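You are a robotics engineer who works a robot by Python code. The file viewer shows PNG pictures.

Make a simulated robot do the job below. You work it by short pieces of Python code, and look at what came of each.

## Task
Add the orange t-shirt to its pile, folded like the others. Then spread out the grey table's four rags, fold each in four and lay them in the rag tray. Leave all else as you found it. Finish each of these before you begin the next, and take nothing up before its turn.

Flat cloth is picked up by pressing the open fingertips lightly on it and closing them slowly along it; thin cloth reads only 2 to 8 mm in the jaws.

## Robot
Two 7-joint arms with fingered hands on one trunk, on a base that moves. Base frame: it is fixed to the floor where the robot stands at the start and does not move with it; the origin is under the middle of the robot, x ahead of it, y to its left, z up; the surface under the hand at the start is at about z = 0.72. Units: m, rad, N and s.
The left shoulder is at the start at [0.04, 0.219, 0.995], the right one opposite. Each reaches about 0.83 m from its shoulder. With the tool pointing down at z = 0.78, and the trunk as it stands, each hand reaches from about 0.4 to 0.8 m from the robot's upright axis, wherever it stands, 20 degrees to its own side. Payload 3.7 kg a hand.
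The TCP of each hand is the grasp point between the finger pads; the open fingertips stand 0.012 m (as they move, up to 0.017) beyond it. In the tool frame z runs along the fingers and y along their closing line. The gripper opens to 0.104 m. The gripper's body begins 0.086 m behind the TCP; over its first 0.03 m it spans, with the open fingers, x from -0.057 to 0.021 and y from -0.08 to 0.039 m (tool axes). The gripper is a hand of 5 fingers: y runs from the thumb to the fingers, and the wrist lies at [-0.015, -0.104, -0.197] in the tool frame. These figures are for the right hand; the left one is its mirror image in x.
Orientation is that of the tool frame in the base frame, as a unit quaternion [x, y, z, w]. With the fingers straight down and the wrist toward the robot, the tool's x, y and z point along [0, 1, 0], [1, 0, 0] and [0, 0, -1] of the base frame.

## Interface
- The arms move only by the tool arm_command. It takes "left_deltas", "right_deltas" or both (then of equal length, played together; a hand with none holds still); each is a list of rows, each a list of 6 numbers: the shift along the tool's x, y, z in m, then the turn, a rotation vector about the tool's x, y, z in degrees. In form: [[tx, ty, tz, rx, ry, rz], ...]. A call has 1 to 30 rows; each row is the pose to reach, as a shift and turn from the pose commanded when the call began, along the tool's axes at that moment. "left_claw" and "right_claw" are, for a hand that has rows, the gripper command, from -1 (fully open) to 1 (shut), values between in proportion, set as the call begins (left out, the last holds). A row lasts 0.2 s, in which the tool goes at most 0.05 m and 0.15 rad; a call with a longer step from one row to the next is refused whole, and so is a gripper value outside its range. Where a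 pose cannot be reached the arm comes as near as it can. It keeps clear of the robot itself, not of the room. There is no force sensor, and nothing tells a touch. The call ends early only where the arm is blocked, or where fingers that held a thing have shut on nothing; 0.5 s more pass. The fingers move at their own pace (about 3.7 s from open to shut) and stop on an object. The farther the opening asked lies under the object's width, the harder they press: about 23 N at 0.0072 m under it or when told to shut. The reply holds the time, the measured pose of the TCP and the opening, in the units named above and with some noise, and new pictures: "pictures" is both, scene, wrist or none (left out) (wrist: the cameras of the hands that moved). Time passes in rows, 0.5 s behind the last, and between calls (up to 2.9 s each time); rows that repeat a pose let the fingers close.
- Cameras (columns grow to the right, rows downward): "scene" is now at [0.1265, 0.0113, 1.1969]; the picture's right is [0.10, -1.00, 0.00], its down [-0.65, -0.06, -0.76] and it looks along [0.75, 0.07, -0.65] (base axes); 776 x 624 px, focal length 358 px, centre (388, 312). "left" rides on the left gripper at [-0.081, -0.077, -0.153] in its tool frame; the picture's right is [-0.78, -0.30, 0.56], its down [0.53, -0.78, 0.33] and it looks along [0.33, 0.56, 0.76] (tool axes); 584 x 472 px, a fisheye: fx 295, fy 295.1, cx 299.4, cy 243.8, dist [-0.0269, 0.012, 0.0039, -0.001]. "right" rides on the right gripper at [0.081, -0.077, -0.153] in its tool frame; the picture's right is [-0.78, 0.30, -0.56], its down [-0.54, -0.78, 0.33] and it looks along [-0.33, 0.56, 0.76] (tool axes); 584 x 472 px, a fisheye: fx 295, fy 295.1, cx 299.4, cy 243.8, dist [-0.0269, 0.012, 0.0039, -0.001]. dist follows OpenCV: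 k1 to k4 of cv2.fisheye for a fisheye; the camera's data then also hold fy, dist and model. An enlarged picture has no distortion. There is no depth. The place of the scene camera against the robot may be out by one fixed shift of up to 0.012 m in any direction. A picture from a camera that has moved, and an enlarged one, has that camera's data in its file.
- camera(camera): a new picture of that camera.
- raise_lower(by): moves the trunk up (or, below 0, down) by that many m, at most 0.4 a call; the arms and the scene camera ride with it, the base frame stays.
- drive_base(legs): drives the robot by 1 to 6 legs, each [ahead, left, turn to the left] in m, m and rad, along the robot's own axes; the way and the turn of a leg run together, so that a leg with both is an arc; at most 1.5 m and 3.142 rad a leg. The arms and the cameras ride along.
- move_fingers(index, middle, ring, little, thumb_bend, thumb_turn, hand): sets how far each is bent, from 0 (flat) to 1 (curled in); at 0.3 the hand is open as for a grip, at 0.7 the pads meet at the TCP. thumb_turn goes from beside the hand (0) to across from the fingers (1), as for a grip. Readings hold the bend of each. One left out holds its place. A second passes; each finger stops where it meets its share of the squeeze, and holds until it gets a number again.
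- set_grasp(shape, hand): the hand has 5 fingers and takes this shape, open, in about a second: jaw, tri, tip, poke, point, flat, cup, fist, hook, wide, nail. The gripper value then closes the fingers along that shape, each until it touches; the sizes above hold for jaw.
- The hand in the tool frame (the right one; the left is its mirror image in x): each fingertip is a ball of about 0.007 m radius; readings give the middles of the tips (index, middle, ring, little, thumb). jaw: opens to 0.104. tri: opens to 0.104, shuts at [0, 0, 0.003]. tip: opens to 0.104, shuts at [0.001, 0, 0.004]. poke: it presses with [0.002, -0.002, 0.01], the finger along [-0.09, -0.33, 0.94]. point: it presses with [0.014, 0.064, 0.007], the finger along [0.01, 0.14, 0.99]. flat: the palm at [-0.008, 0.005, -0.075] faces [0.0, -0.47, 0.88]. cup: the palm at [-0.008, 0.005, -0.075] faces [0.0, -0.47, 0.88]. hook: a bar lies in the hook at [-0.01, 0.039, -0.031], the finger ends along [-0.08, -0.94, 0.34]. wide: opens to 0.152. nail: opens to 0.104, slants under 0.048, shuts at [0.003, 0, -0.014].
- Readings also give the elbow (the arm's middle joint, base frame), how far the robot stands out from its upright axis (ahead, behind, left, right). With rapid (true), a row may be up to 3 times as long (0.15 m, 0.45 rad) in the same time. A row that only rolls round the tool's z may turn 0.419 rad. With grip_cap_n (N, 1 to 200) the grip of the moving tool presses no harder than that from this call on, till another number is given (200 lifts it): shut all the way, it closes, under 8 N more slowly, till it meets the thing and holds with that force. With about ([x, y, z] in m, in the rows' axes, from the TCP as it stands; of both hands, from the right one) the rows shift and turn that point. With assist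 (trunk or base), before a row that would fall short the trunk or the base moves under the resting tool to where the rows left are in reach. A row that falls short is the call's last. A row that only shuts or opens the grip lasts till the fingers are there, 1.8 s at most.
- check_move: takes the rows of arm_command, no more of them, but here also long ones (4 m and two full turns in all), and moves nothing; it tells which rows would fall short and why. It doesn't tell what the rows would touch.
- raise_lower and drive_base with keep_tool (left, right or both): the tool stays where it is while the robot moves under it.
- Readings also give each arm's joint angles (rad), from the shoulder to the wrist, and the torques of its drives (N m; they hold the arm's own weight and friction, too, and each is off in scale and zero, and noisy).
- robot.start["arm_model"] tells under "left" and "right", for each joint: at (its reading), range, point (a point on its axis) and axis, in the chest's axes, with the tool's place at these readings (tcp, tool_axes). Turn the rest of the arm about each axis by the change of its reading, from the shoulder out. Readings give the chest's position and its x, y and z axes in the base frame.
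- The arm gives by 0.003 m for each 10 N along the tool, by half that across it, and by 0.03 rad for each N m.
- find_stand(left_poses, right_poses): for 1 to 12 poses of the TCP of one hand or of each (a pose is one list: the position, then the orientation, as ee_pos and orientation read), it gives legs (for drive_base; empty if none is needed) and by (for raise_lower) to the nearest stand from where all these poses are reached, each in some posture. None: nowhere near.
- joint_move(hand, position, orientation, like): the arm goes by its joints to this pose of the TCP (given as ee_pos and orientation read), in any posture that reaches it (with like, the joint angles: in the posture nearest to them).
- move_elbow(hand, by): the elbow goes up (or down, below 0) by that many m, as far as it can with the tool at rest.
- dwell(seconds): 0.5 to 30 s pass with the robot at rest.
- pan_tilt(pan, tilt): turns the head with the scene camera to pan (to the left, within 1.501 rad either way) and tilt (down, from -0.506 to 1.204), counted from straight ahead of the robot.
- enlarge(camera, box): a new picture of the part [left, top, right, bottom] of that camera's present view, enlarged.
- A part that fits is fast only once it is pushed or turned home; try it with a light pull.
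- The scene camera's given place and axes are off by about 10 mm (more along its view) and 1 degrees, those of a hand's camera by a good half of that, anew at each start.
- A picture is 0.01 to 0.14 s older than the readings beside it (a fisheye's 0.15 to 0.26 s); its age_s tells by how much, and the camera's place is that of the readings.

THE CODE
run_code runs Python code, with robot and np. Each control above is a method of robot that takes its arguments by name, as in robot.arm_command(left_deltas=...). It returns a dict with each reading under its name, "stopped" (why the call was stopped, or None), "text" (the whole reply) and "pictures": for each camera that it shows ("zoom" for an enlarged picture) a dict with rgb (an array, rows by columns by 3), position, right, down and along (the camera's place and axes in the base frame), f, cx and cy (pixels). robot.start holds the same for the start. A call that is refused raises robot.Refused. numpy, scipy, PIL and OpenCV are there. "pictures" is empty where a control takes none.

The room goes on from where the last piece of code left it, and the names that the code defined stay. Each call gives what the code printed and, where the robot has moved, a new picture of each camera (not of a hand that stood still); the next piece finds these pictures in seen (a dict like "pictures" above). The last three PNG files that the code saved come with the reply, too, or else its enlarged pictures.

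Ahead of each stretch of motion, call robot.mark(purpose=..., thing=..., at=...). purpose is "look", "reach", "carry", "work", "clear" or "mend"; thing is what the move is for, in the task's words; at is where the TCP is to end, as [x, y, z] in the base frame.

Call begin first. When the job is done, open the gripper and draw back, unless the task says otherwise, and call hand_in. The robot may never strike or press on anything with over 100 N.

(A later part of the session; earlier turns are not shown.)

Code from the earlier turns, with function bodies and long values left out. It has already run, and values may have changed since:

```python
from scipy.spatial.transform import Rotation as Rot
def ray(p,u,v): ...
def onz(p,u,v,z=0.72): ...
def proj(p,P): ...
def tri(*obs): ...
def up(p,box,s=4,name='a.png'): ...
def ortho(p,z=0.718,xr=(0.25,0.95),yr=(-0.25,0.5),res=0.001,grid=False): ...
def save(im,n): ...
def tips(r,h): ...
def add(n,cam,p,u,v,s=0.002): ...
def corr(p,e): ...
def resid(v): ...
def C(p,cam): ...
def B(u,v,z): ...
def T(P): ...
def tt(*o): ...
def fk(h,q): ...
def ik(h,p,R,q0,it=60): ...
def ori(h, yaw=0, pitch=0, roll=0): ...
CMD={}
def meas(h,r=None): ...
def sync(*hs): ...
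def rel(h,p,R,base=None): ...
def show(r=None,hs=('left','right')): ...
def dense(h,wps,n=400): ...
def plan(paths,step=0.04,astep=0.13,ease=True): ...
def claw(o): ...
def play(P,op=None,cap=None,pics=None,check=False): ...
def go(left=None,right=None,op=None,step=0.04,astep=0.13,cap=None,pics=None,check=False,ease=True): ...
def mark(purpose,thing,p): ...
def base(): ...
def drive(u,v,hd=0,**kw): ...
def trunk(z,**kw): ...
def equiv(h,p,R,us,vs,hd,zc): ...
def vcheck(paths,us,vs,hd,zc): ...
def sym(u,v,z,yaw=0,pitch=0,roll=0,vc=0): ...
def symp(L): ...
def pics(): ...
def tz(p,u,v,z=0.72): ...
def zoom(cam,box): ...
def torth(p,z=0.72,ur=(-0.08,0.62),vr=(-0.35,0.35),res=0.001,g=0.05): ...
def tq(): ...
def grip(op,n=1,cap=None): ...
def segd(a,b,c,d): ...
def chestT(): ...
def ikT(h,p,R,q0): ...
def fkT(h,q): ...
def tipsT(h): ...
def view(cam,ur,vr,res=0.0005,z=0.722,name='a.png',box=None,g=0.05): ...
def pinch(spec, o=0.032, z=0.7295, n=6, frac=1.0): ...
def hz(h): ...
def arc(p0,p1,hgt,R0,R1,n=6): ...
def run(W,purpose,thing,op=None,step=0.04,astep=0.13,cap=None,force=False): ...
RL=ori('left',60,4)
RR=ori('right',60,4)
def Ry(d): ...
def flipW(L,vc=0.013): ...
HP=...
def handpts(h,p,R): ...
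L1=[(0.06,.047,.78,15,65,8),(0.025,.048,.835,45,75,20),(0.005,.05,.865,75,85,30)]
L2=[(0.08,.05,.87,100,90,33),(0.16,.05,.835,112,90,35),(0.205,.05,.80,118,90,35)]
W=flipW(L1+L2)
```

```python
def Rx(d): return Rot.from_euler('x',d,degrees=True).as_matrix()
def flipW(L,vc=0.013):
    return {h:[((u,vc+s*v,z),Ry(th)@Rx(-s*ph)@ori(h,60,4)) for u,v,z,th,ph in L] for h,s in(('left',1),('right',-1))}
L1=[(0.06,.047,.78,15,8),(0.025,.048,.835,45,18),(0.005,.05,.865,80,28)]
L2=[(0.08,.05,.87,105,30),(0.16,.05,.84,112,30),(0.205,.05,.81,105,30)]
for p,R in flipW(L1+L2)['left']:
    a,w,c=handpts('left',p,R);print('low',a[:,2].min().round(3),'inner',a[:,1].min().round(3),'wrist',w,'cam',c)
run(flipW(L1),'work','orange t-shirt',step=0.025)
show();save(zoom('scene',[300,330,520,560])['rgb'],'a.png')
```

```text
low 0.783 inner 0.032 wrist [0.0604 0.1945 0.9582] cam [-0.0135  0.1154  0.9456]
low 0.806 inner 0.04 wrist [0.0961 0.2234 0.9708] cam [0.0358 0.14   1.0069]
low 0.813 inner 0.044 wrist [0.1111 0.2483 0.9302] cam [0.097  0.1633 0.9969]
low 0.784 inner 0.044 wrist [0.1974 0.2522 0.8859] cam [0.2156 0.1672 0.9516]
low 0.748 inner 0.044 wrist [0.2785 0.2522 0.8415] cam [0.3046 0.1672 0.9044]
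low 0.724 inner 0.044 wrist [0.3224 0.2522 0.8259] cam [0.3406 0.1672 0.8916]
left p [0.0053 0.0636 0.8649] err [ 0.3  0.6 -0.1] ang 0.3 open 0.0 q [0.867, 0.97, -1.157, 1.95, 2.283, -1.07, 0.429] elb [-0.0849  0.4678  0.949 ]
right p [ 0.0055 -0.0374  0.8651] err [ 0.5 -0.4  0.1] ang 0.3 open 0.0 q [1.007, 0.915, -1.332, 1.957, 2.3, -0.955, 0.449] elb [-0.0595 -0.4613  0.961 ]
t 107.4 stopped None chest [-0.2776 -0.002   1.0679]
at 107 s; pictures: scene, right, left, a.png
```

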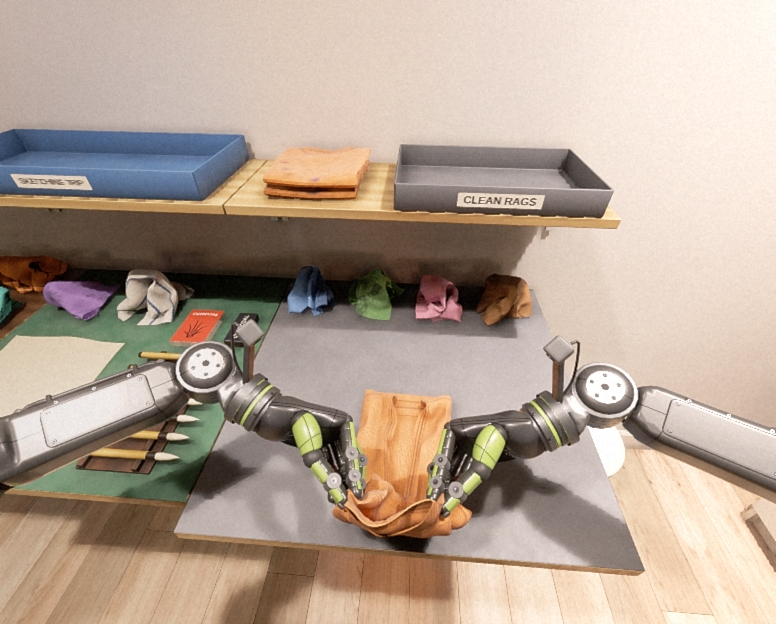

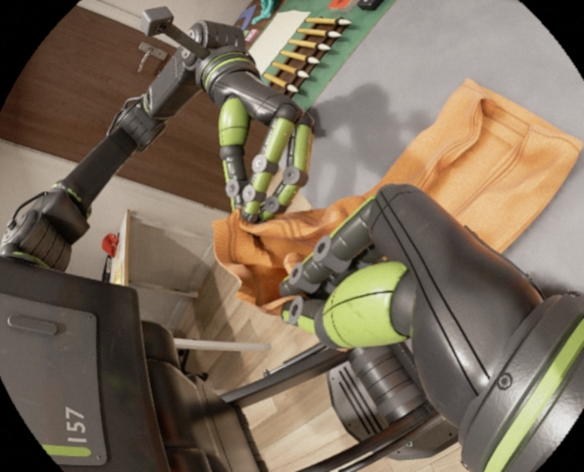

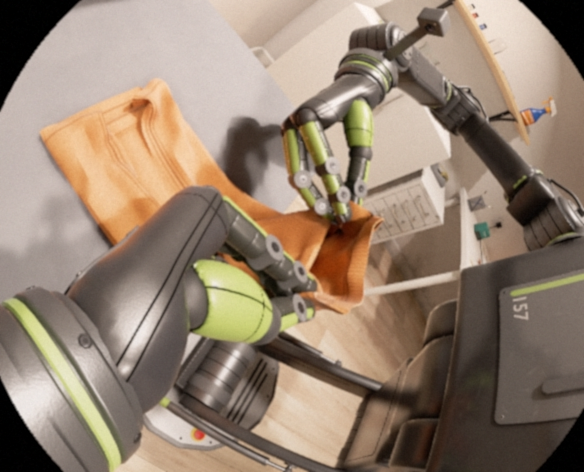

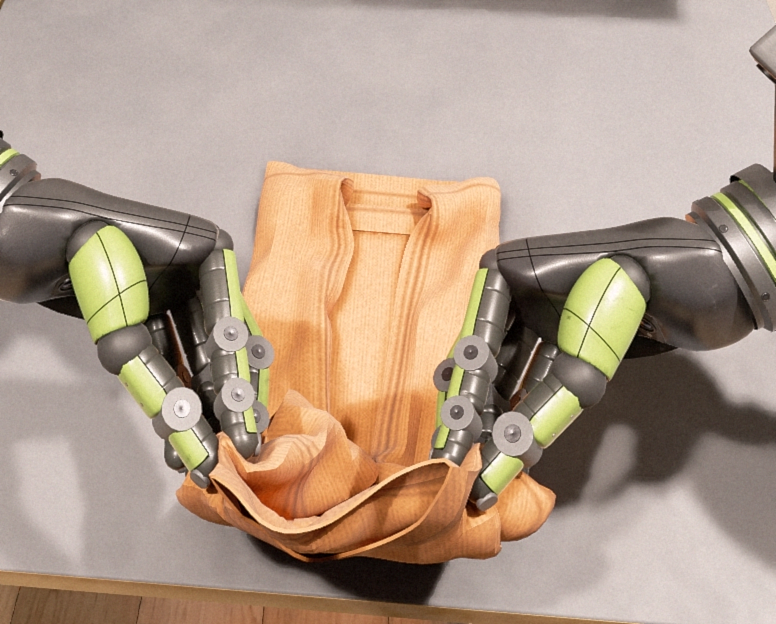

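```python
P={c:C(seen[c],c) for c in seen}
print('hem',tt((P['scene'],365,390),(P['left'],40,132)),tt((P['scene'],452,396),(P['left'],163,79)),tz(P['scene'],365,390,0.73),tz(P['scene'],452,396,0.735))
print('157',tt((P['right'],72,420),(P['left'],519,313)))
print('chest corner',tt((P['right'],137,289),(P['left'],440,470)))
print('torso',tt((P['right'],222,398),(P['left'],290,465)),tt((P['right'],190,400),(P['left'],380,430)))
for us,zc in((-0.24,1.07),(-0.28,0.97),(-0.24,1.0)):
    print(us,zc);vcheck(flipW([(0.08,.056,.87,105,30),(0.16,.056,.85,112,30),(0.21,.056,.82,105,30)],0.008),us,0,0,zc)
```

```text
hem (array([0.2481, 0.0799, 0.7284]), array([0.0038, 0.0038])) (array([ 0.2375, -0.08  ,  0.7361]), array([0.0064, 0.0064])) [0.2513 0.0785 0.73  ] [ 0.2462 -0.0824  0.735 ]
157 (array([-0.1742, -0.0434,  0.988 ]), array([0.0031, 0.0031]))
chest corner (array([-0.1712,  0.1222,  0.9187]), array([0.0063, 0.0063]))
torso (array([-0.4217,  0.1228,  0.6216]), array([0.061, 0.061])) (array([-0.3295,  0.0477,  0.7844]), array([0.0141, 0.0141]))
-0.24 1.07
every row is in reach
left fingertips at the last pose, as now bent (base frame): [[0.49, 0.161, 0.822], [0.484, 0.168, 0.809], [0.477, 0.182, 0.796], [0.484, 0.195, 0.781], [0.483, 0.175, 0.824]]
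right fingertips at the last pose, as now bent (base frame): [[0.48, 0.065, 0.821], [0.469, 0.058, 0.808], [0.463, 0.047, 0.796], [0.466, 0.035, 0.782], [0.471, 0.054, 0.823]]
-0.28 0.97
every row is in reach
left fingertips at the last pose, as now bent (base frame): [[0.53, 0.157, 0.922], [0.523, 0.164, 0.909], [0.517, 0.178, 0.896], [0.523, 0.191, 0.881], [0.523, 0.171, 0.924]]
right fingertips at the last pose, as now bent (base frame): [[0.519, 0.061, 0.921], [0.509, 0.054, 0.908], [0.503, 0.043, 0.896], [0.506, 0.031, 0.882], [0.51, 0.049, 0.923]]
-0.24 1.0
every row is in reach
left fingertips at the last pose, as now bent (base frame): [[0.49, 0.162, 0.892], [0.484, 0.168, 0.879], [0.477, 0.182, 0.866], [0.484, 0.195, 0.851], [0.483, 0.175, 0.894]]
right fingertips at the last pose, as now bent (base frame): [[0.48, 0.065, 0.891], [0.469, 0.058, 0.878], [0.463, 0.047, 0.866], [0.466, 0.035, 0.852], [0.47, 0.054, 0.893]]
at 108 s; pictures: scene
```

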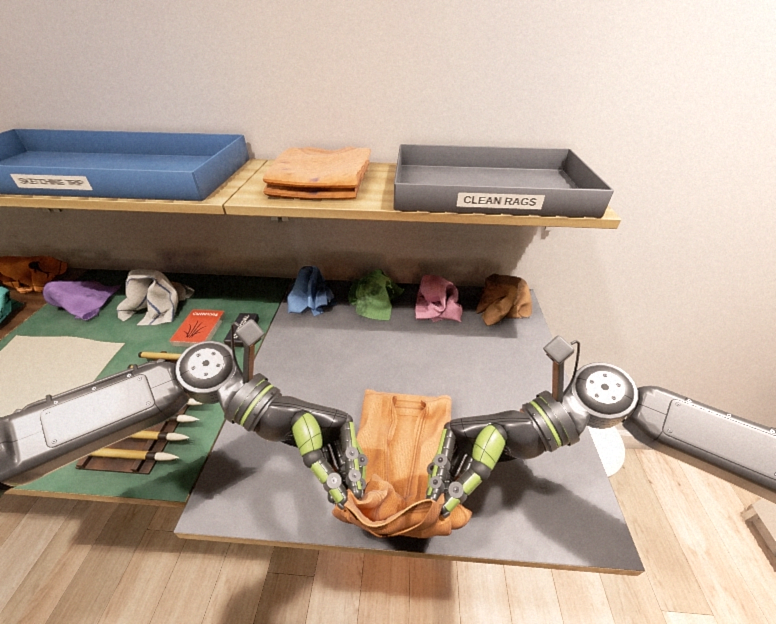

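```python
mark('work','orange t-shirt',(0.195,-0.053,0.812))
drive(-0.237,-0.003,0)
run(flipW([(0.09,.055,.865,105,30),(0.15,.057,.843,114,30),(0.195,.057,.814,104,30)],0.004),'work','orange t-shirt',step=0.022)
show();save(zoom('scene',[300,330,520,560])['rgb'],'a.png')
```

```text
base [-0.238 -0.004  0.342] None
left p [0.1953 0.0605 0.8137] err [ 0.3 -0.5 -0.3] ang 0.2 open 0.0 q [0.983, 0.478, -1.203, 0.937, 2.438, -1.566, 0.389] elb [0.0451 0.3464 0.9139]
right p [ 0.1954 -0.0527  0.8142] err [0.4 0.3 0.2] ang 0.3 open 0.0 q [0.981, 0.475, -1.213, 0.956, 2.45, -1.534, 0.396] elb [ 0.0496 -0.3486  0.9129]
t 111.5 stopped None chest [-0.2354 -0.0028  1.0685]
at 112 s; pictures: scene, right, left, a.png
```

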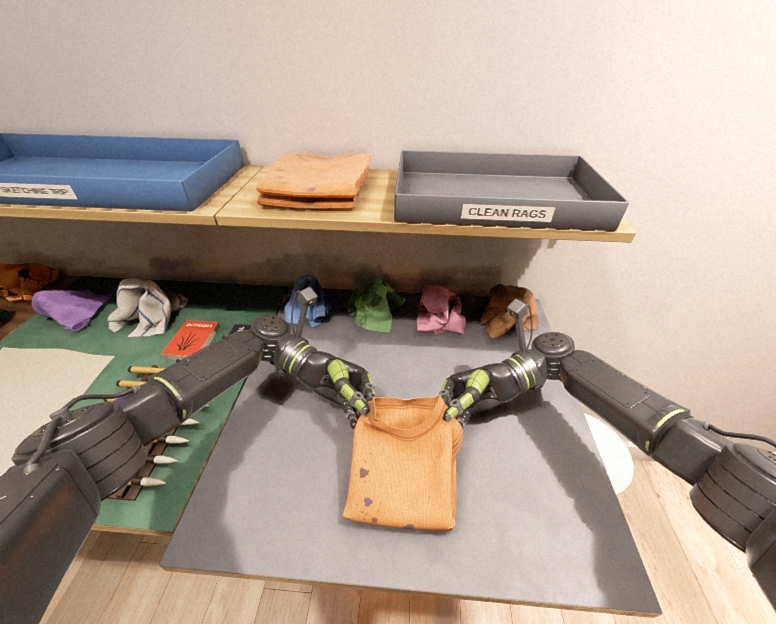

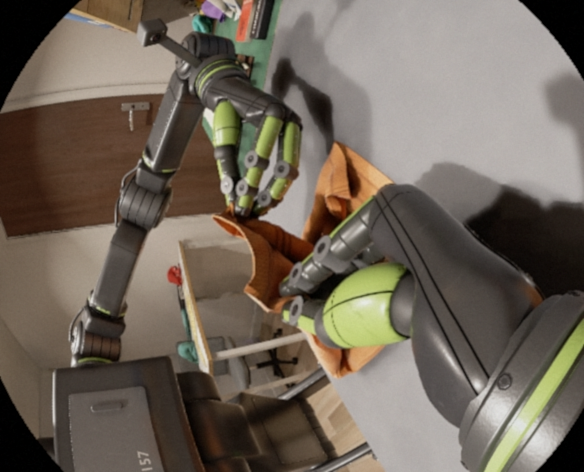

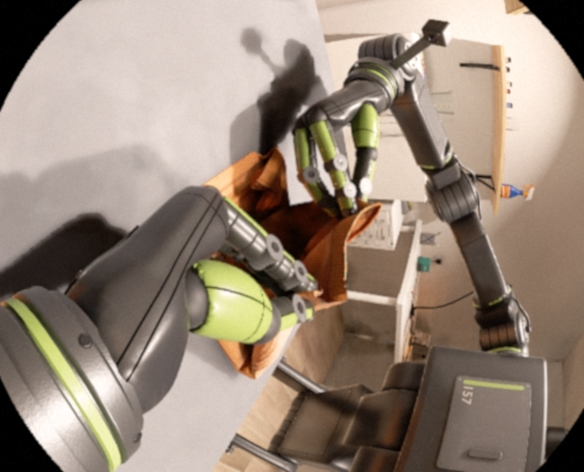

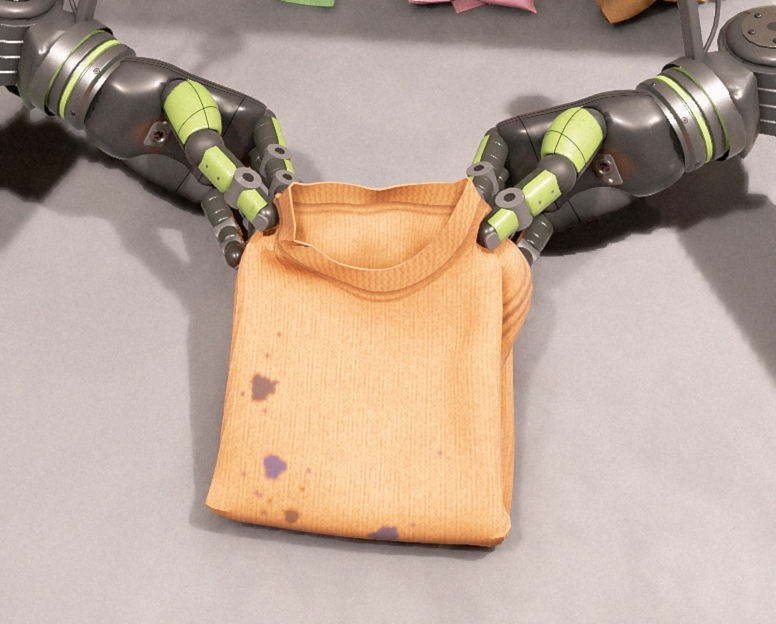

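```python
P={c:C(seen[c],c) for c in seen}
print('crease',tz(P['scene'],346,519,0.735),tz(P['scene'],453,530,0.735))
print('hem',tz(P['right'],335,141,0.73),tz(P['left'],275,147,0.735))
mark('clear','orange t-shirt',(0.21,-0.13,0.83))
W=flipW([(0.202,.060,.812,102,30),(0.208,.068,.812,100,30),(0.215,.085,.815,96,30),(0.215,.125,.825,80,26)],0.004)
play(plan(W,0.008,0.05),{'left':0.025,'right':0.025})
show();save(zoom('scene',[300,330,520,560])['rgb'],'a.png')
```

```text
crease [0.068  0.0792 0.735 ] [ 0.0659 -0.0682  0.735 ]
hem [0.2562 0.0752 0.73  ] [ 0.2471 -0.0684  0.735 ]
left p [0.215  0.1285 0.8244] err [ 0.  -0.5 -0.6] ang 0.2 open 0.0262 q [1.08, 0.59, -1.183, 0.948, 2.334, -1.606, 0.056] elb [0.0448 0.3786 0.946 ]
right p [ 0.216  -0.1213  0.8247] err [ 1.  -0.3 -0.3] ang 0.1 open 0.0262 q [1.059, 0.585, -1.147, 0.977, 2.307, -1.585, 0.086] elb [ 0.0468 -0.38    0.941 ]
t 114.2 stopped None chest [-0.2354 -0.0028  1.068 ]
at 114 s; pictures: scene, right, left, a.png
```

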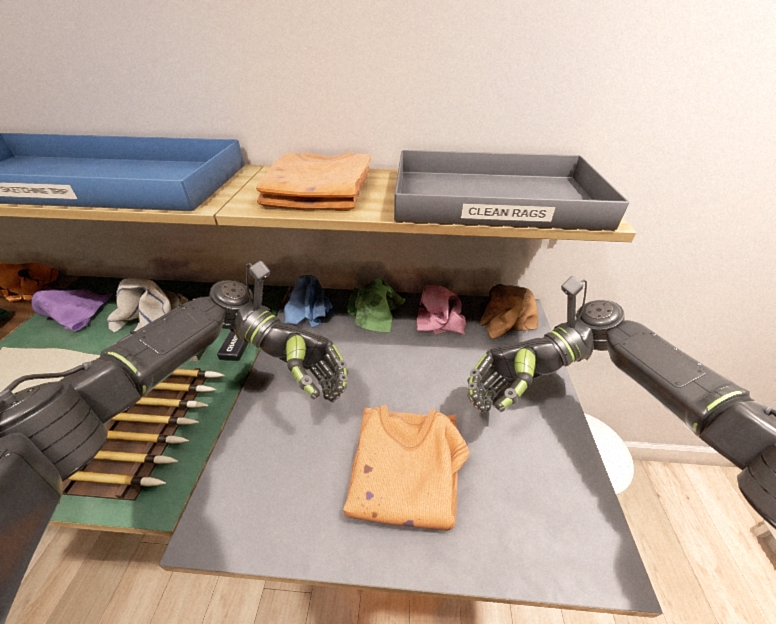

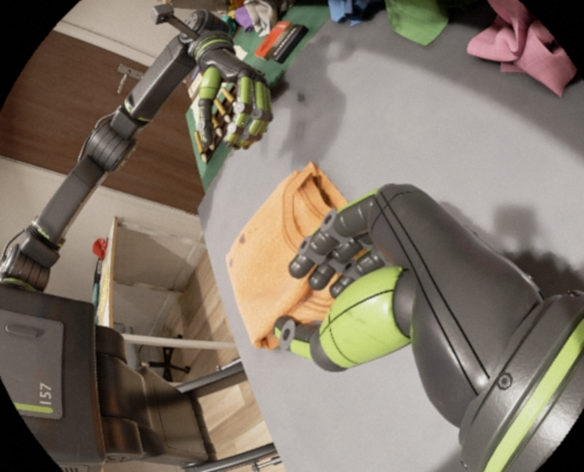

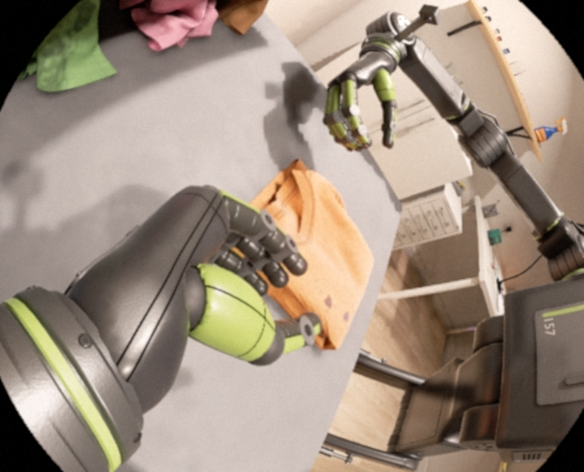

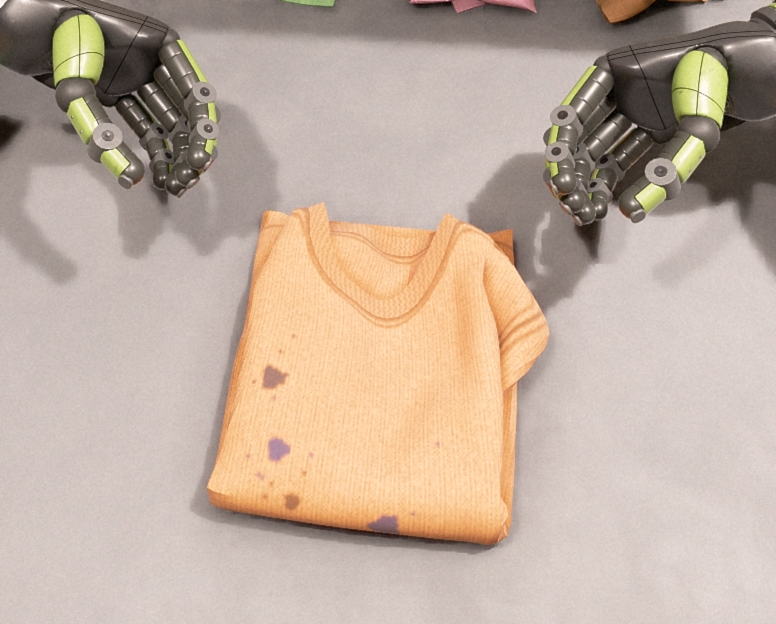

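```python
run(dict(left=[((0.17,0.135,0.825),Ry(35)@Rx(-12)@ori('left',55,2)),((0.09,0.11,0.80),ori('left',42))],right=[((0.2,-0.14,0.82),Ry(35)@Rx(12)@ori('right',70,2)),((0.175,-0.15,0.785),ori('right',85))]),'reach','orange t-shirt',op={'left':0.045,'right':0.01})
show()
zS=zoom('scene',[330,390,490,545]);zR=zoom('right',[110,90,350,330]);zL=zoom('left',[270,100,500,330])
```

```text
left p [0.0902 0.1097 0.7994] err [ 0.2 -0.3 -0.6] ang 0.2 open 0.0454 q [1.065, 1.023, -1.354, 2.492, 0.808, -1.152, 0.771] elb [-0.0388  0.4775  0.9838]
right p [ 0.1756 -0.15    0.7854] err [ 0.6 -0.   0.4] ang 0.2 open 0.0096 q [1.011, 0.949, -1.134, 1.899, 1.658, -1.114, -0.691] elb [-0.0223 -0.4687  0.9701]
t 117.4 stopped None chest [-0.2369 -0.003   1.0676]
at 117 s; pictures: scene, right, left, 212_zoom.png, 213_zoom.png, 214_zoom.png
```

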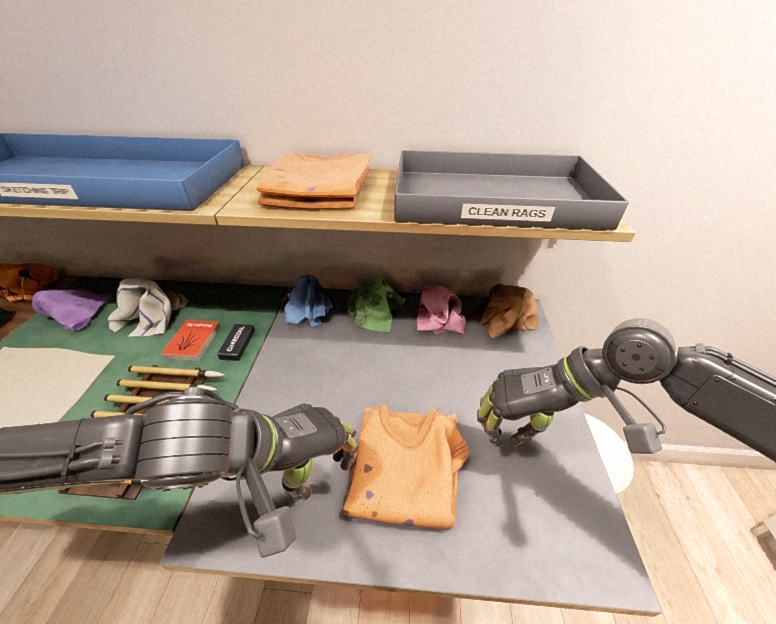

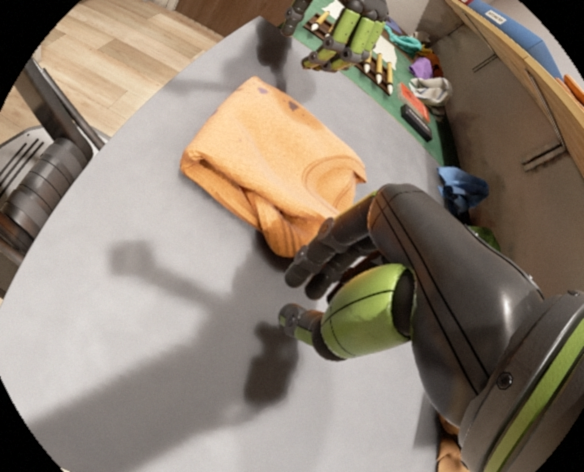

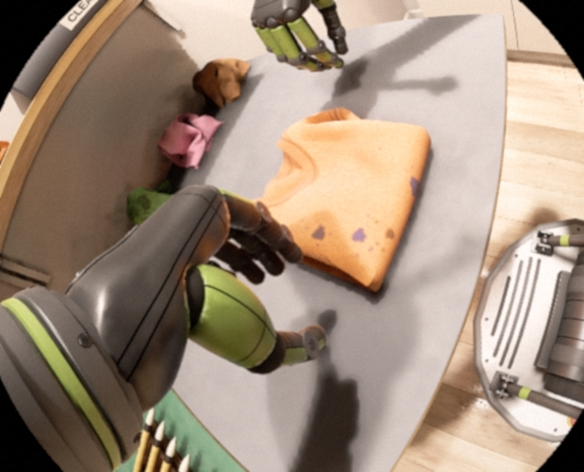

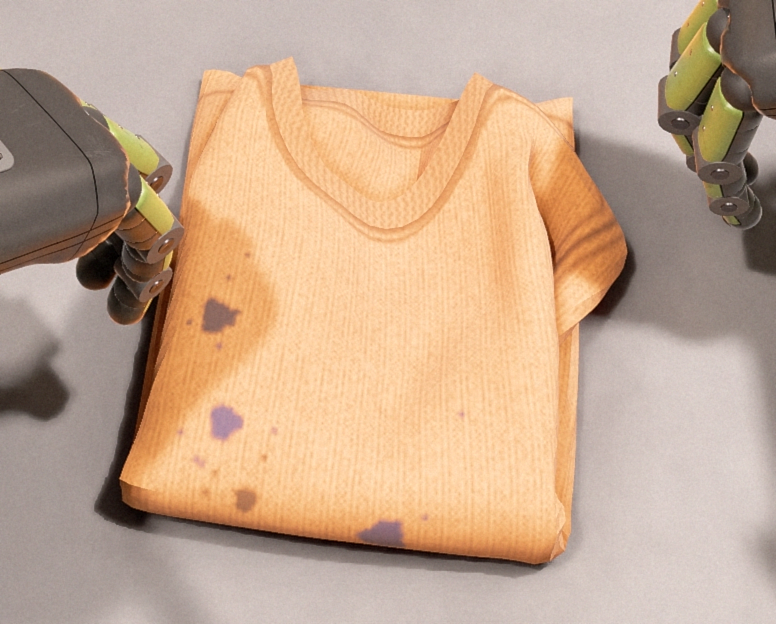

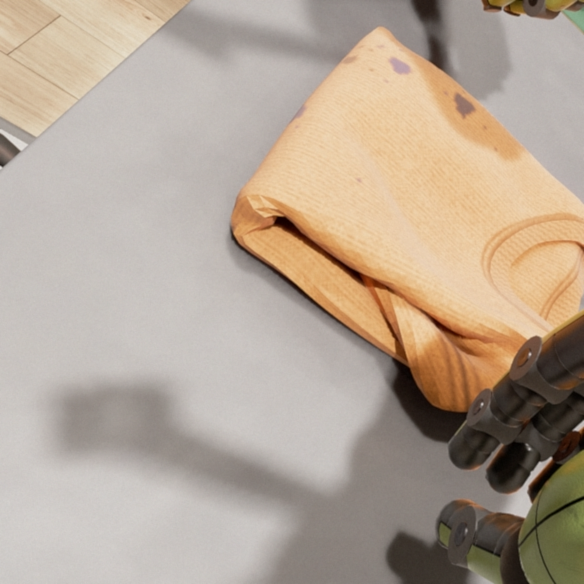

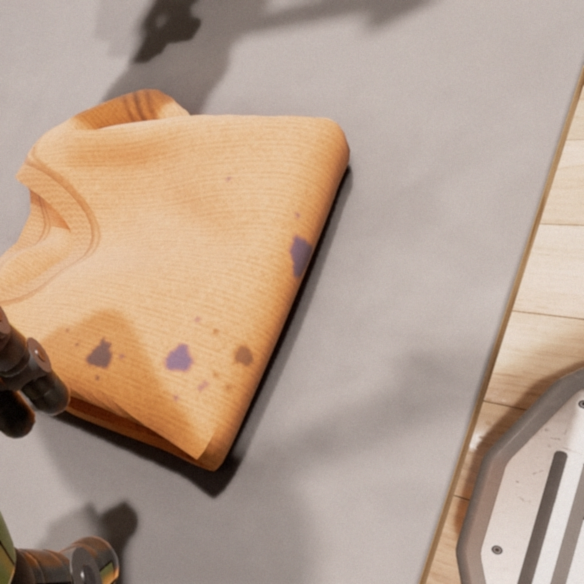

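```python
print('stain1',tt((zS,219,316),(zR,464,104),(zL,100,354)))
print('stain2',tt((zS,226,423),(zR,399,66),(zL,179,358)))
print('dot',tt((zS,461,414),(zR,360,180),(zL,229,178)))
print('purple',tt((zS,383,534),(zL,300,255)))
print('bump',tt((zS,627,250),(zR,455,411),(zL,147,89)))
print('FL',tt((zS,120,482),(zL,197,461)),'FR',tt((zS,565,552),(zR,233,228)))
print('neck',tt((zS,385,240),(zR,483,262),(zL,100,232)))
```

```text
stain1 (array([0.1274, 0.0565, 0.7574]), array([0.0023, 0.0012, 0.0015]))
stain2 (array([0.091 , 0.0496, 0.7556]), array([0.0021, 0.0013, 0.0014]))
dot (array([ 0.1004, -0.0321,  0.7557]), array([0.002 , 0.0011, 0.0013]))
purple (array([ 0.0674, -0.0079,  0.7367]), array([0.0011, 0.0011]))
bump (array([ 0.18  , -0.0994,  0.7376]), array([0.002 , 0.0012, 0.001 ]))
FL (array([0.0804, 0.0854, 0.7287]), array([0.0004, 0.0004])) FR (array([ 0.0682, -0.0705,  0.7328]), array([0.0011, 0.0011]))
neck (array([ 0.1736, -0.0082,  0.7363]), array([0.0036, 0.0014, 0.0026]))
at 117 s; pictures: none, as the robot has not moved
```

```python
R_=ori('right',88)
run(dict(right=[((0.17,-0.132,0.745),R_),((0.168,-0.12,0.739),R_),((0.168,-0.088,0.740),R_)]),'work','orange t-shirt',step=0.015)
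save(zoom('right',[150,130,390,370])['rgb'],'a.png')
run(dict(right=[((0.165,-0.11,0.755),R_),((0.12,-0.10,0.785),ori('right',62)),((0.075,-0.055,0.785),ori('right',42))]),'reach','orange t-shirt',step=0.03)
show()
view('scene',(0.02,0.3),(-0.14,0.14),0.0005,z=0.735,name='c.png');
```

```text
left p [0.0898 0.1097 0.7997] err [-0.2 -0.3 -0.3] ang 0.2 open 0.0454 q [1.066, 1.021, -1.353, 2.492, 0.812, -1.155, 0.771] elb [-0.0387  0.4776  0.983 ]
right p [ 0.0756 -0.0547  0.7846] err [ 0.6  0.3 -0.4] ang 0.2 open 0.0096 q [0.859, 0.74, -1.246, 2.48, 0.621, -1.407, 0.833] elb [-0.0043 -0.4207  0.911 ]
t 122.0 stopped None chest [-0.2373 -0.0026  1.0671]
at 122 s; pictures: scene, right, a.png, c.png
```

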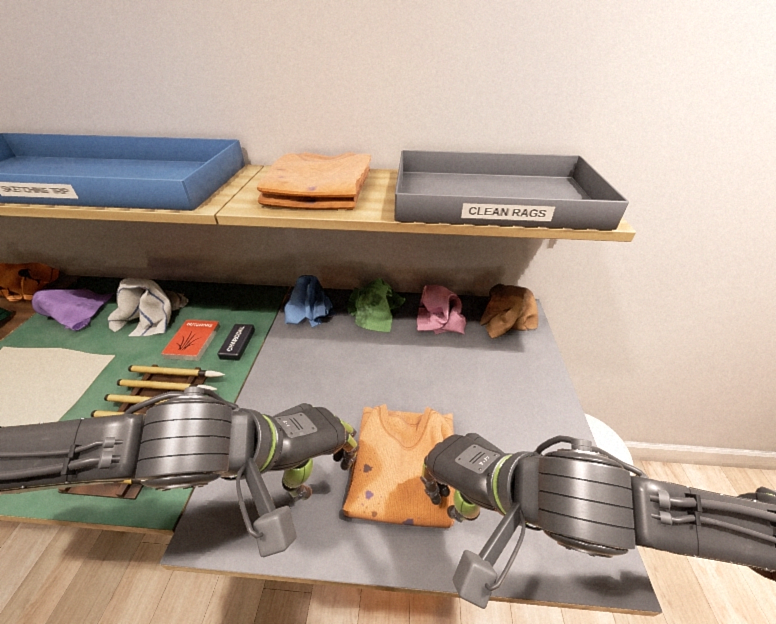

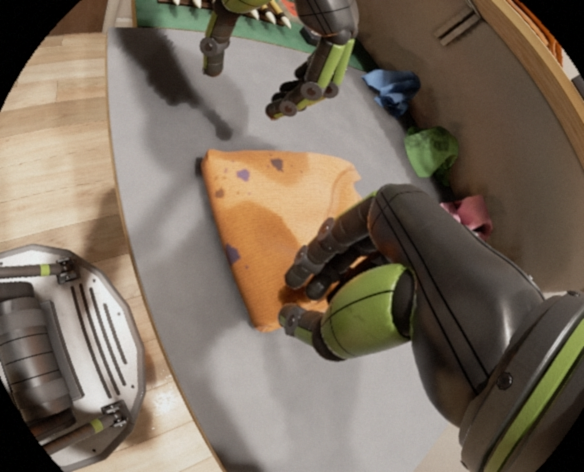

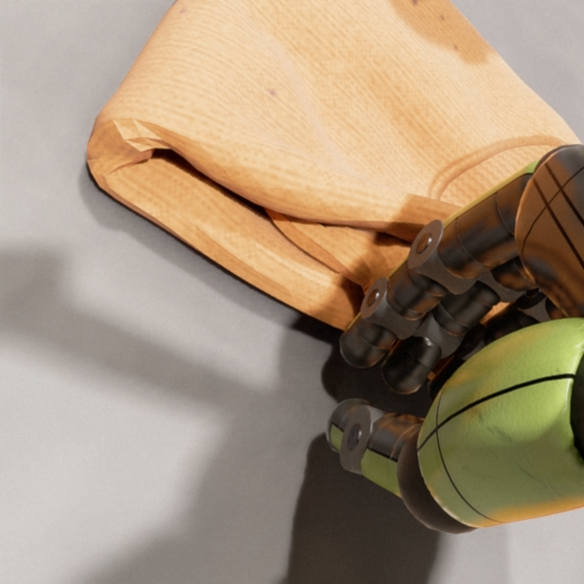

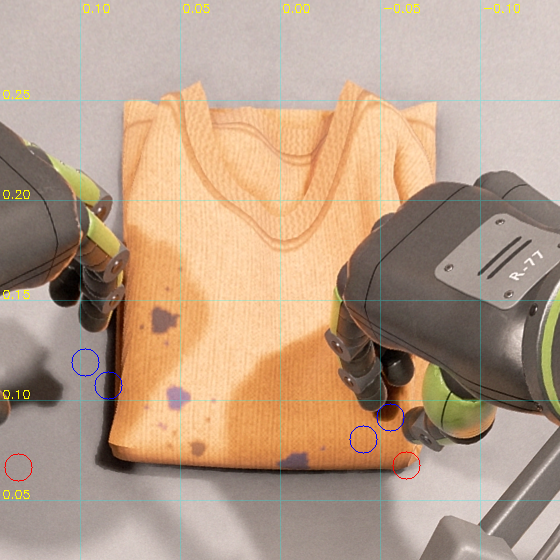

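```python
RL=ori('left',40,8);RR=ori('right',40,8)
rr=run(dict(left=[((0.084,0.065,0.785),RL),((0.082,0.06,0.765),RL),((0.081,0.06,0.737),RL)],right=[((0.076,-0.046,0.785),RR),((0.076,-0.044,0.765),RR),((0.076,-0.044,0.737),RR)]),'reach','orange t-shirt',op={'left':0.037,'right':0.037},step=0.008)
show();tq();hz('left');hz('right');
```

```text
NOT RUN 15 left hand would fall short: row 6, 7, 8 (row 6: joint 4 at its end (1 is at the shoulder); short by 0.006 m and 0.017 rad; another posture of the arm reaches the last pose; with assist the robot looks for a place from which the rows are in reach)
left p [0.0898 0.1097 0.7997] err [-0.2 -0.3 -0.3] ang 0.2 open 0.0454 q [1.066, 1.021, -1.353, 2.492, 0.812, -1.155, 0.771] elb [-0.0387  0.4776  0.983 ]
right p [ 0.0756 -0.0547  0.7846] err [ 0.6  0.3 -0.4] ang 0.2 open 0.0096 q [0.859, 0.74, -1.246, 2.48, 0.621, -1.407, 0.833] elb [-0.0043 -0.4207  0.911 ]
t 122.0 stopped None chest [-0.2373 -0.0026  1.0671]
tq [9.46, 2.66, 5.21, 1.25, -0.34, 0.54, 0.09] [7.17, 0.47, 3.52, 2.58, -0.33, 0.52, -0.1]
at 122 s; pictures: scene, 225_zoom.png, 226_zoom.png
```

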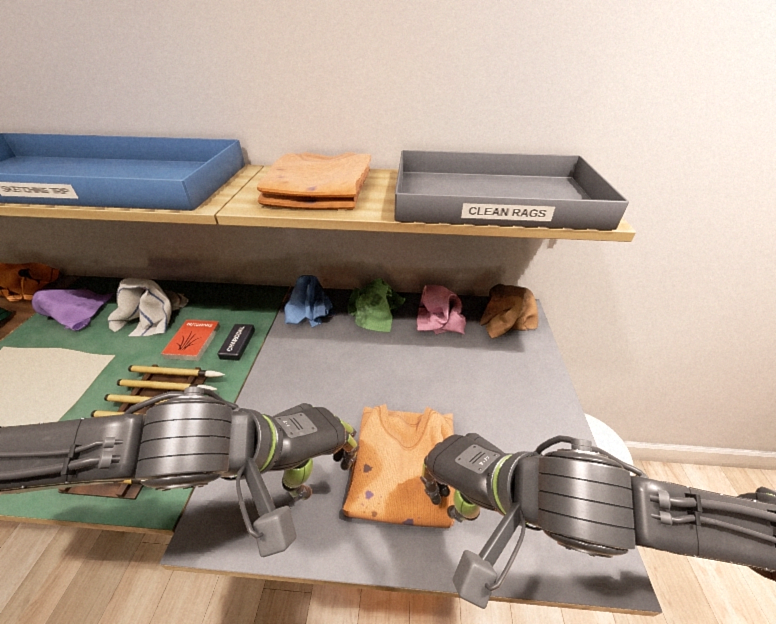

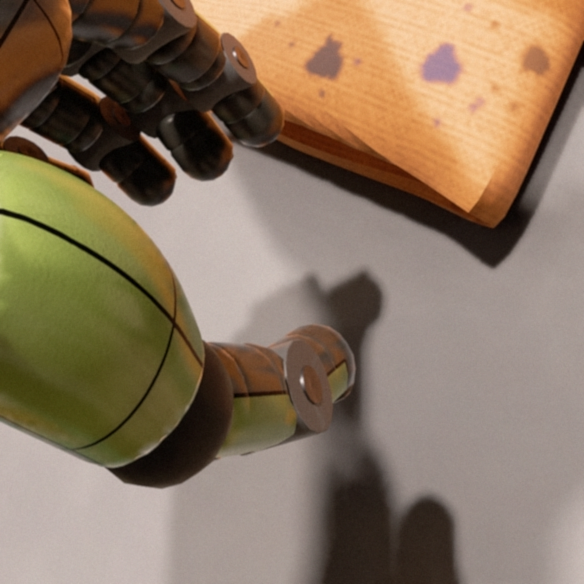

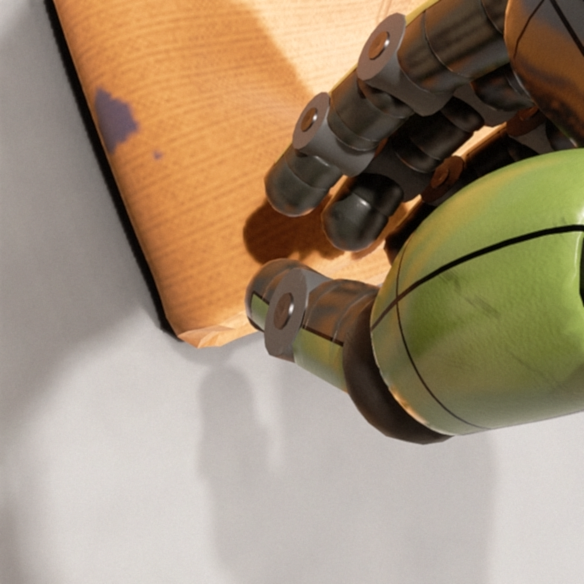

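```python
mark('reach','orange t-shirt',(0.076,-0.044,0.737))
trunk(1.22,keep_tool='both')
rr=run(dict(left=[((0.084,0.065,0.785),RL),((0.082,0.06,0.765),RL),((0.081,0.06,0.737),RL)],right=[((0.076,-0.046,0.785),RR),((0.076,-0.044,0.765),RR),((0.076,-0.044,0.737),RR)]),'reach','orange t-shirt',op={'left':0.037,'right':0.037},step=0.01)
show();tq();hz('left');hz('right');
```

```text
trunk [0.0761, 0.1487, 1.2201] None
left p [0.0814 0.0593 0.7385] err [ 0.4 -0.7  1.5] ang 0.4 open 0.0365 q [0.461, 0.771, -1.454, 2.012, -0.098, -0.752, 0.974] elb [-0.0904  0.4238  1.0059]
right p [ 0.076  -0.0441  0.7387] err [ 0.  -0.1  1.7] ang 0.4 open 0.0362 q [0.393, 0.71, -1.389, 2.014, -0.091, -0.813, 0.908] elb [-0.0955 -0.413   0.9879]
t 127.6 stopped None chest [-0.2371 -0.0028  1.2202]
tq [6.48, 3.53, 3.4, 4.16, -0.24, 0.43, 0.11] [4.53, 1.8, 2.72, 4.66, -0.19, 0.38, -0.03]
at 128 s; pictures: scene, right, left, 231_zoom.png, 232_zoom.png
```

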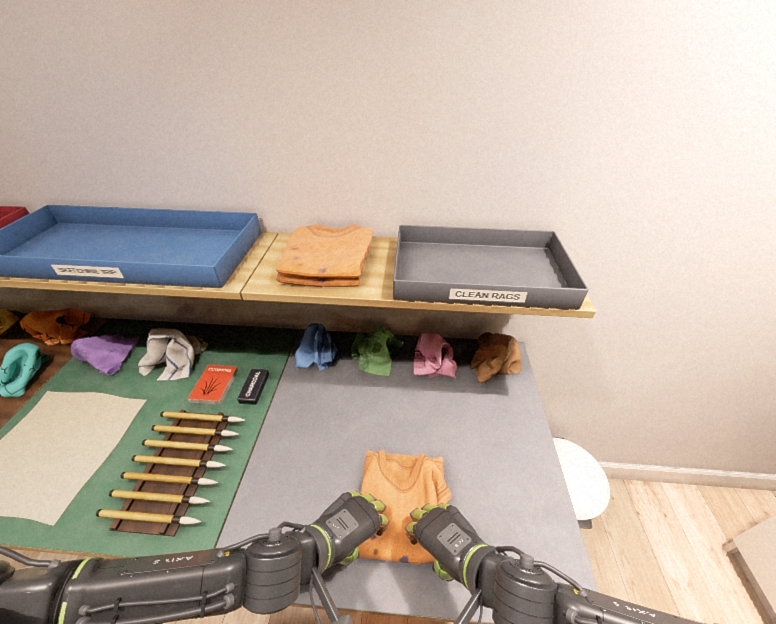

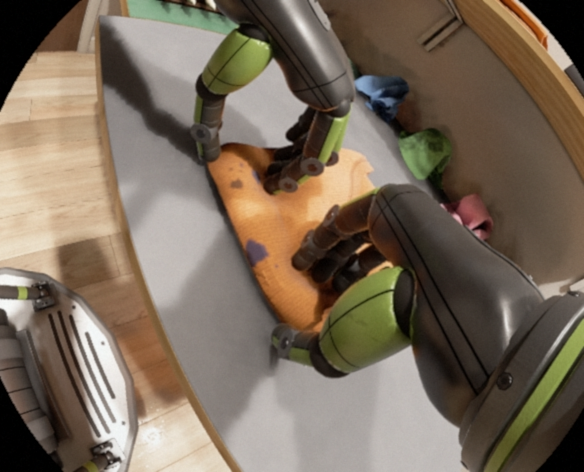

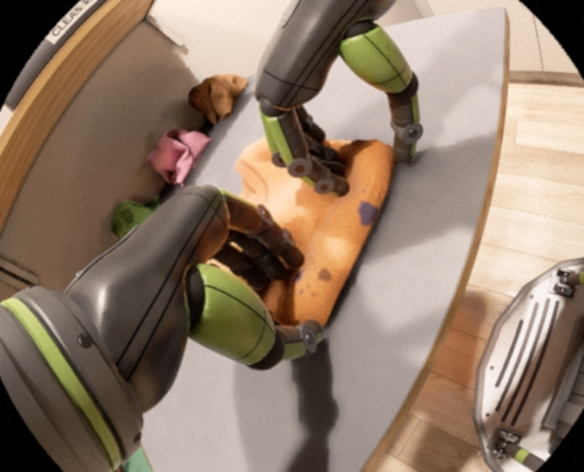

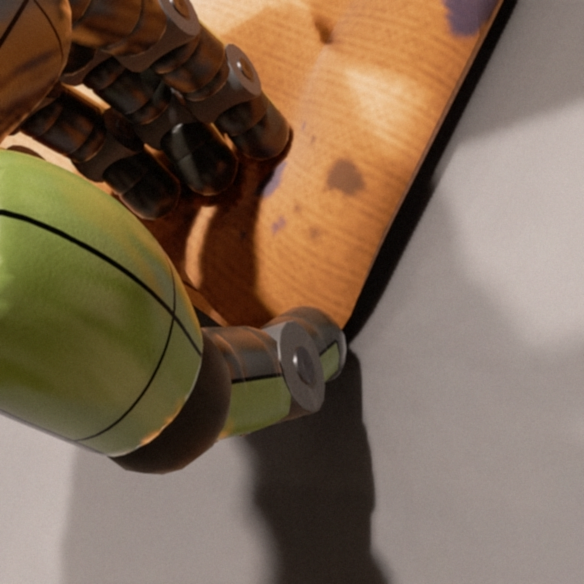

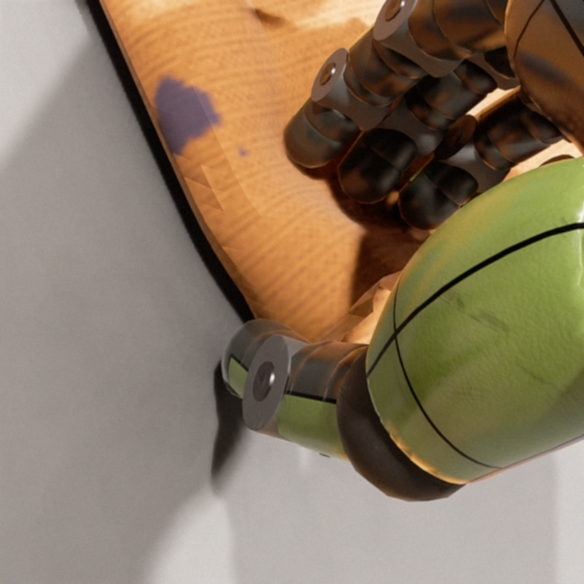

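```python
P={}
for h,s in(('left',-1),('right',1)):
    p,R=CMD[h];P[h]=[(p+np.array([0.011,s*0.003,0.0])*min(1,(i+1)/7),R) for i in range(9)]
rr=play(P,{'left':0,'right':0})
print(rr['left_fingertips'],rr['right_fingertips']);show()
save(np.hstack([hz('left')['rgb'],hz('right')['rgb']]),'a.png')
RL2=ori('left',42,5);RR2=ori('right',42,5)
run(dict(left=[((0.095,0.058,0.77),RL),((0.12,0.059,0.84),RL2)],right=[((0.091,-0.042,0.77),RR),((0.118,-0.043,0.84),RR2)]),'carry','orange t-shirt',step=0.02)
show()
save(np.hstack([hz('left')['rgb'],hz('right')['rgb']]),'b.png')
```

```text
[[-0.0055, 0.0065, 0.0054], [0.0123, 0.0052, 0.0052], [0.0269, 0.0, 0.0004], [0.0428, 0.0008, -0.0118], [0.0006, -0.0101, 0.0043]] [[0.006, 0.0063, 0.0047], [-0.0103, 0.0055, 0.0048], [-0.0284, 0.0013, 0.0015], [-0.0431, 0.0023, -0.0121], [-0.0003, -0.0103, 0.004]]
left p [0.0913 0.0563 0.7397] err [-0.7 -0.7  2.7] ang 0.5 open 0.0 q [0.504, 0.757, -1.477, 1.99, -0.068, -0.745, 0.979] elb [-0.0802  0.421   1.0089]
right p [ 0.0864 -0.0406  0.7395] err [-0.6  0.4  2.5] ang 0.5 open 0.0 q [0.421, 0.695, -1.388, 1.988, -0.056, -0.806, 0.892] elb [-0.088  -0.4093  0.989 ]
t 129.9 stopped None chest [-0.2381 -0.0028  1.2205]
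left p [0.1197 0.0584 0.8402] err [-0.3 -0.6  0.2] ang 0.5 open 0.0 q [0.77, 0.812, -1.443, 2.203, 0.339, -0.953, 0.817] elb [-0.0362  0.4337  1.0569]
right p [ 0.1175 -0.0432  0.8409] err [-0.5 -0.2  0.9] ang 0.3 open 0.0 q [0.684, 0.735, -1.351, 2.196, 0.332, -1.044, 0.766] elb [-0.0359 -0.4191  1.0319]
t 132.2 stopped None chest [-0.2362 -0.0028  1.2215]
at 132 s; pictures: scene, right, left, a.png, b.png
```

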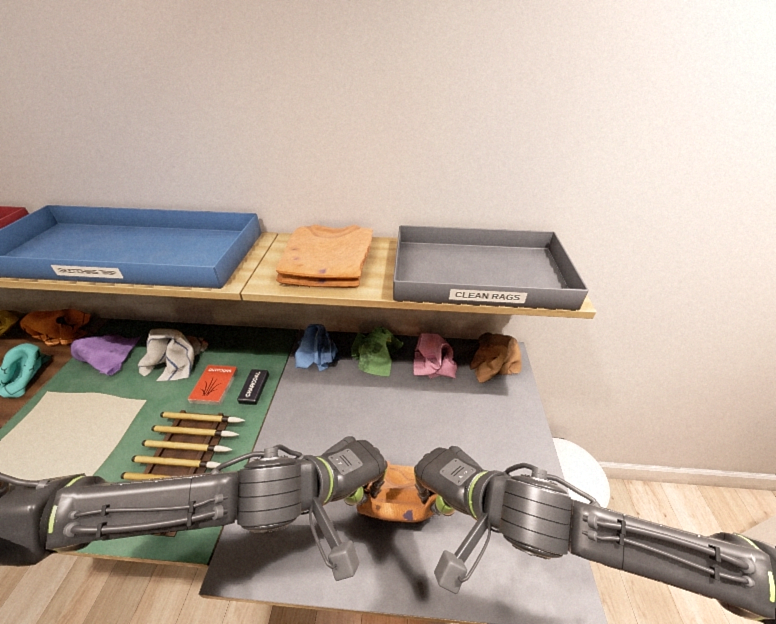

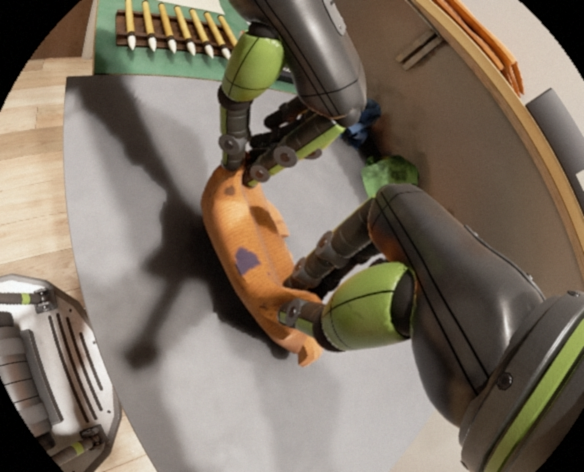

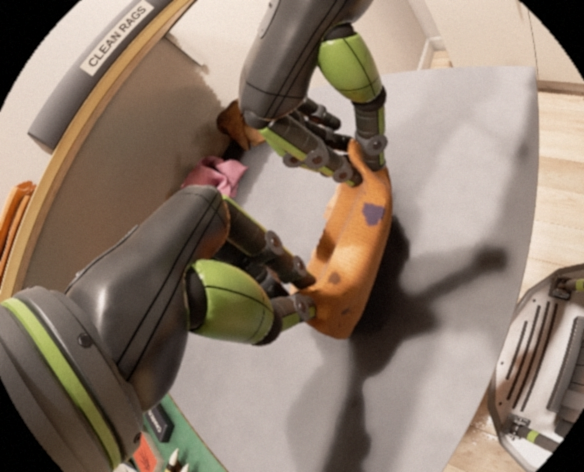

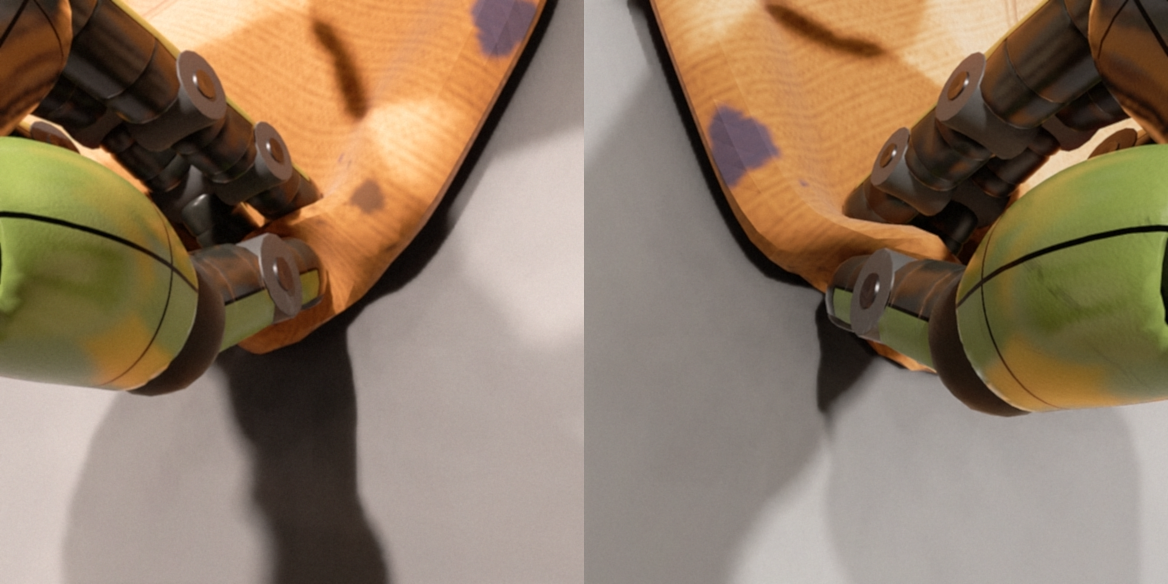

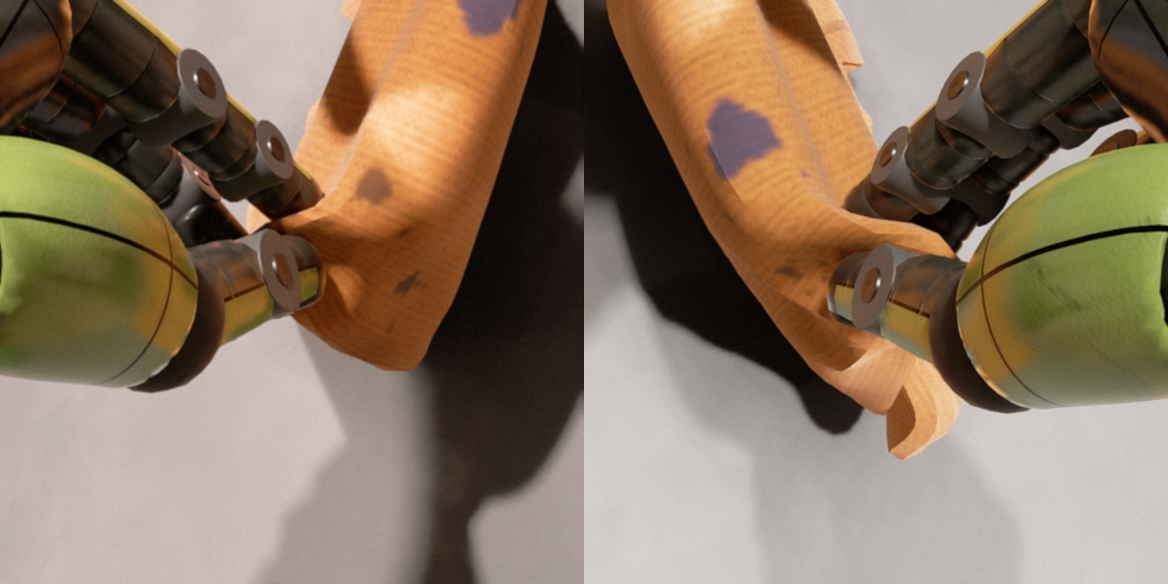

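```python
def carryW(L,vc):
    return {h:[((u,vc+s*v,z),Ry(th)@ori(h,42,5)) for u,v,z,th in L] for h,s in(('left',1),('right',-1))}
run(carryW([(0.15,0.052,0.92,0),(0.19,0.052,1.02,-8)],0.008),'carry','orange t-shirt',step=0.025)
show()
save(np.hstack([zoom('left',[215,130,455,370])['rgb'],zoom('right',[140,130,380,370])['rgb']]),'b.png');save(zoom('scene',[300,330,520,560])['rgb'],'a.png')
for us in(-0.2,-0.18):
    vcheck(carryW([(0.25,0.052,1.15,-15),(0.33,0.052,1.28,-35),(0.59,0.052,1.28,-50),(0.59,0.052,1.23,-50),(0.5,0.052,1.16,-40),(0.43,0.052,1.09,-25)],0.179),us,0.179,0,1.22)
```

```text
left p [0.1894 0.0598 1.0212] err [-0.6 -0.2  1.2] ang 0.1 open 0.0 q [1.216, 0.808, -1.271, 2.293, 0.799, -1.168, 0.728] elb [0.0202 0.4333 1.145 ]
right p [ 0.1904 -0.0437  1.0214] err [0.4 0.3 1.4] ang 0.1 open 0.0 q [1.112, 0.712, -1.159, 2.276, 0.756, -1.272, 0.7] elb [ 0.0332 -0.4136  1.1158]
t 134.3 stopped None chest [-0.2351 -0.0029  1.2199]
every row is in reach
left fingertips at the last pose, as now bent (base frame): [[0.706, 0.128, 1.087], [0.718, 0.145, 1.093], [0.724, 0.156, 1.098], [0.729, 0.168, 1.114], [0.701, 0.144, 1.084]]
right fingertips at the last pose, as now bent (base frame): [[0.7, 0.044, 1.088], [0.708, 0.031, 1.093], [0.711, 0.014, 1.099], [0.714, 0.003, 1.115], [0.691, 0.03, 1.084]]
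every row is in reach
left fingertips at the last pose, as now bent (base frame): [[0.686, 0.13, 1.087], [0.698, 0.147, 1.093], [0.704, 0.158, 1.098], [0.709, 0.17, 1.114], [0.681, 0.145, 1.084]]
right fingertips at the last pose, as now bent (base frame): [[0.681, 0.046, 1.088], [0.688, 0.033, 1.093], [0.691, 0.016, 1.099], [0.694, 0.005, 1.115], [0.671, 0.032, 1.084]]
at 136 s; pictures: scene, right, left, b.png, a.png
```

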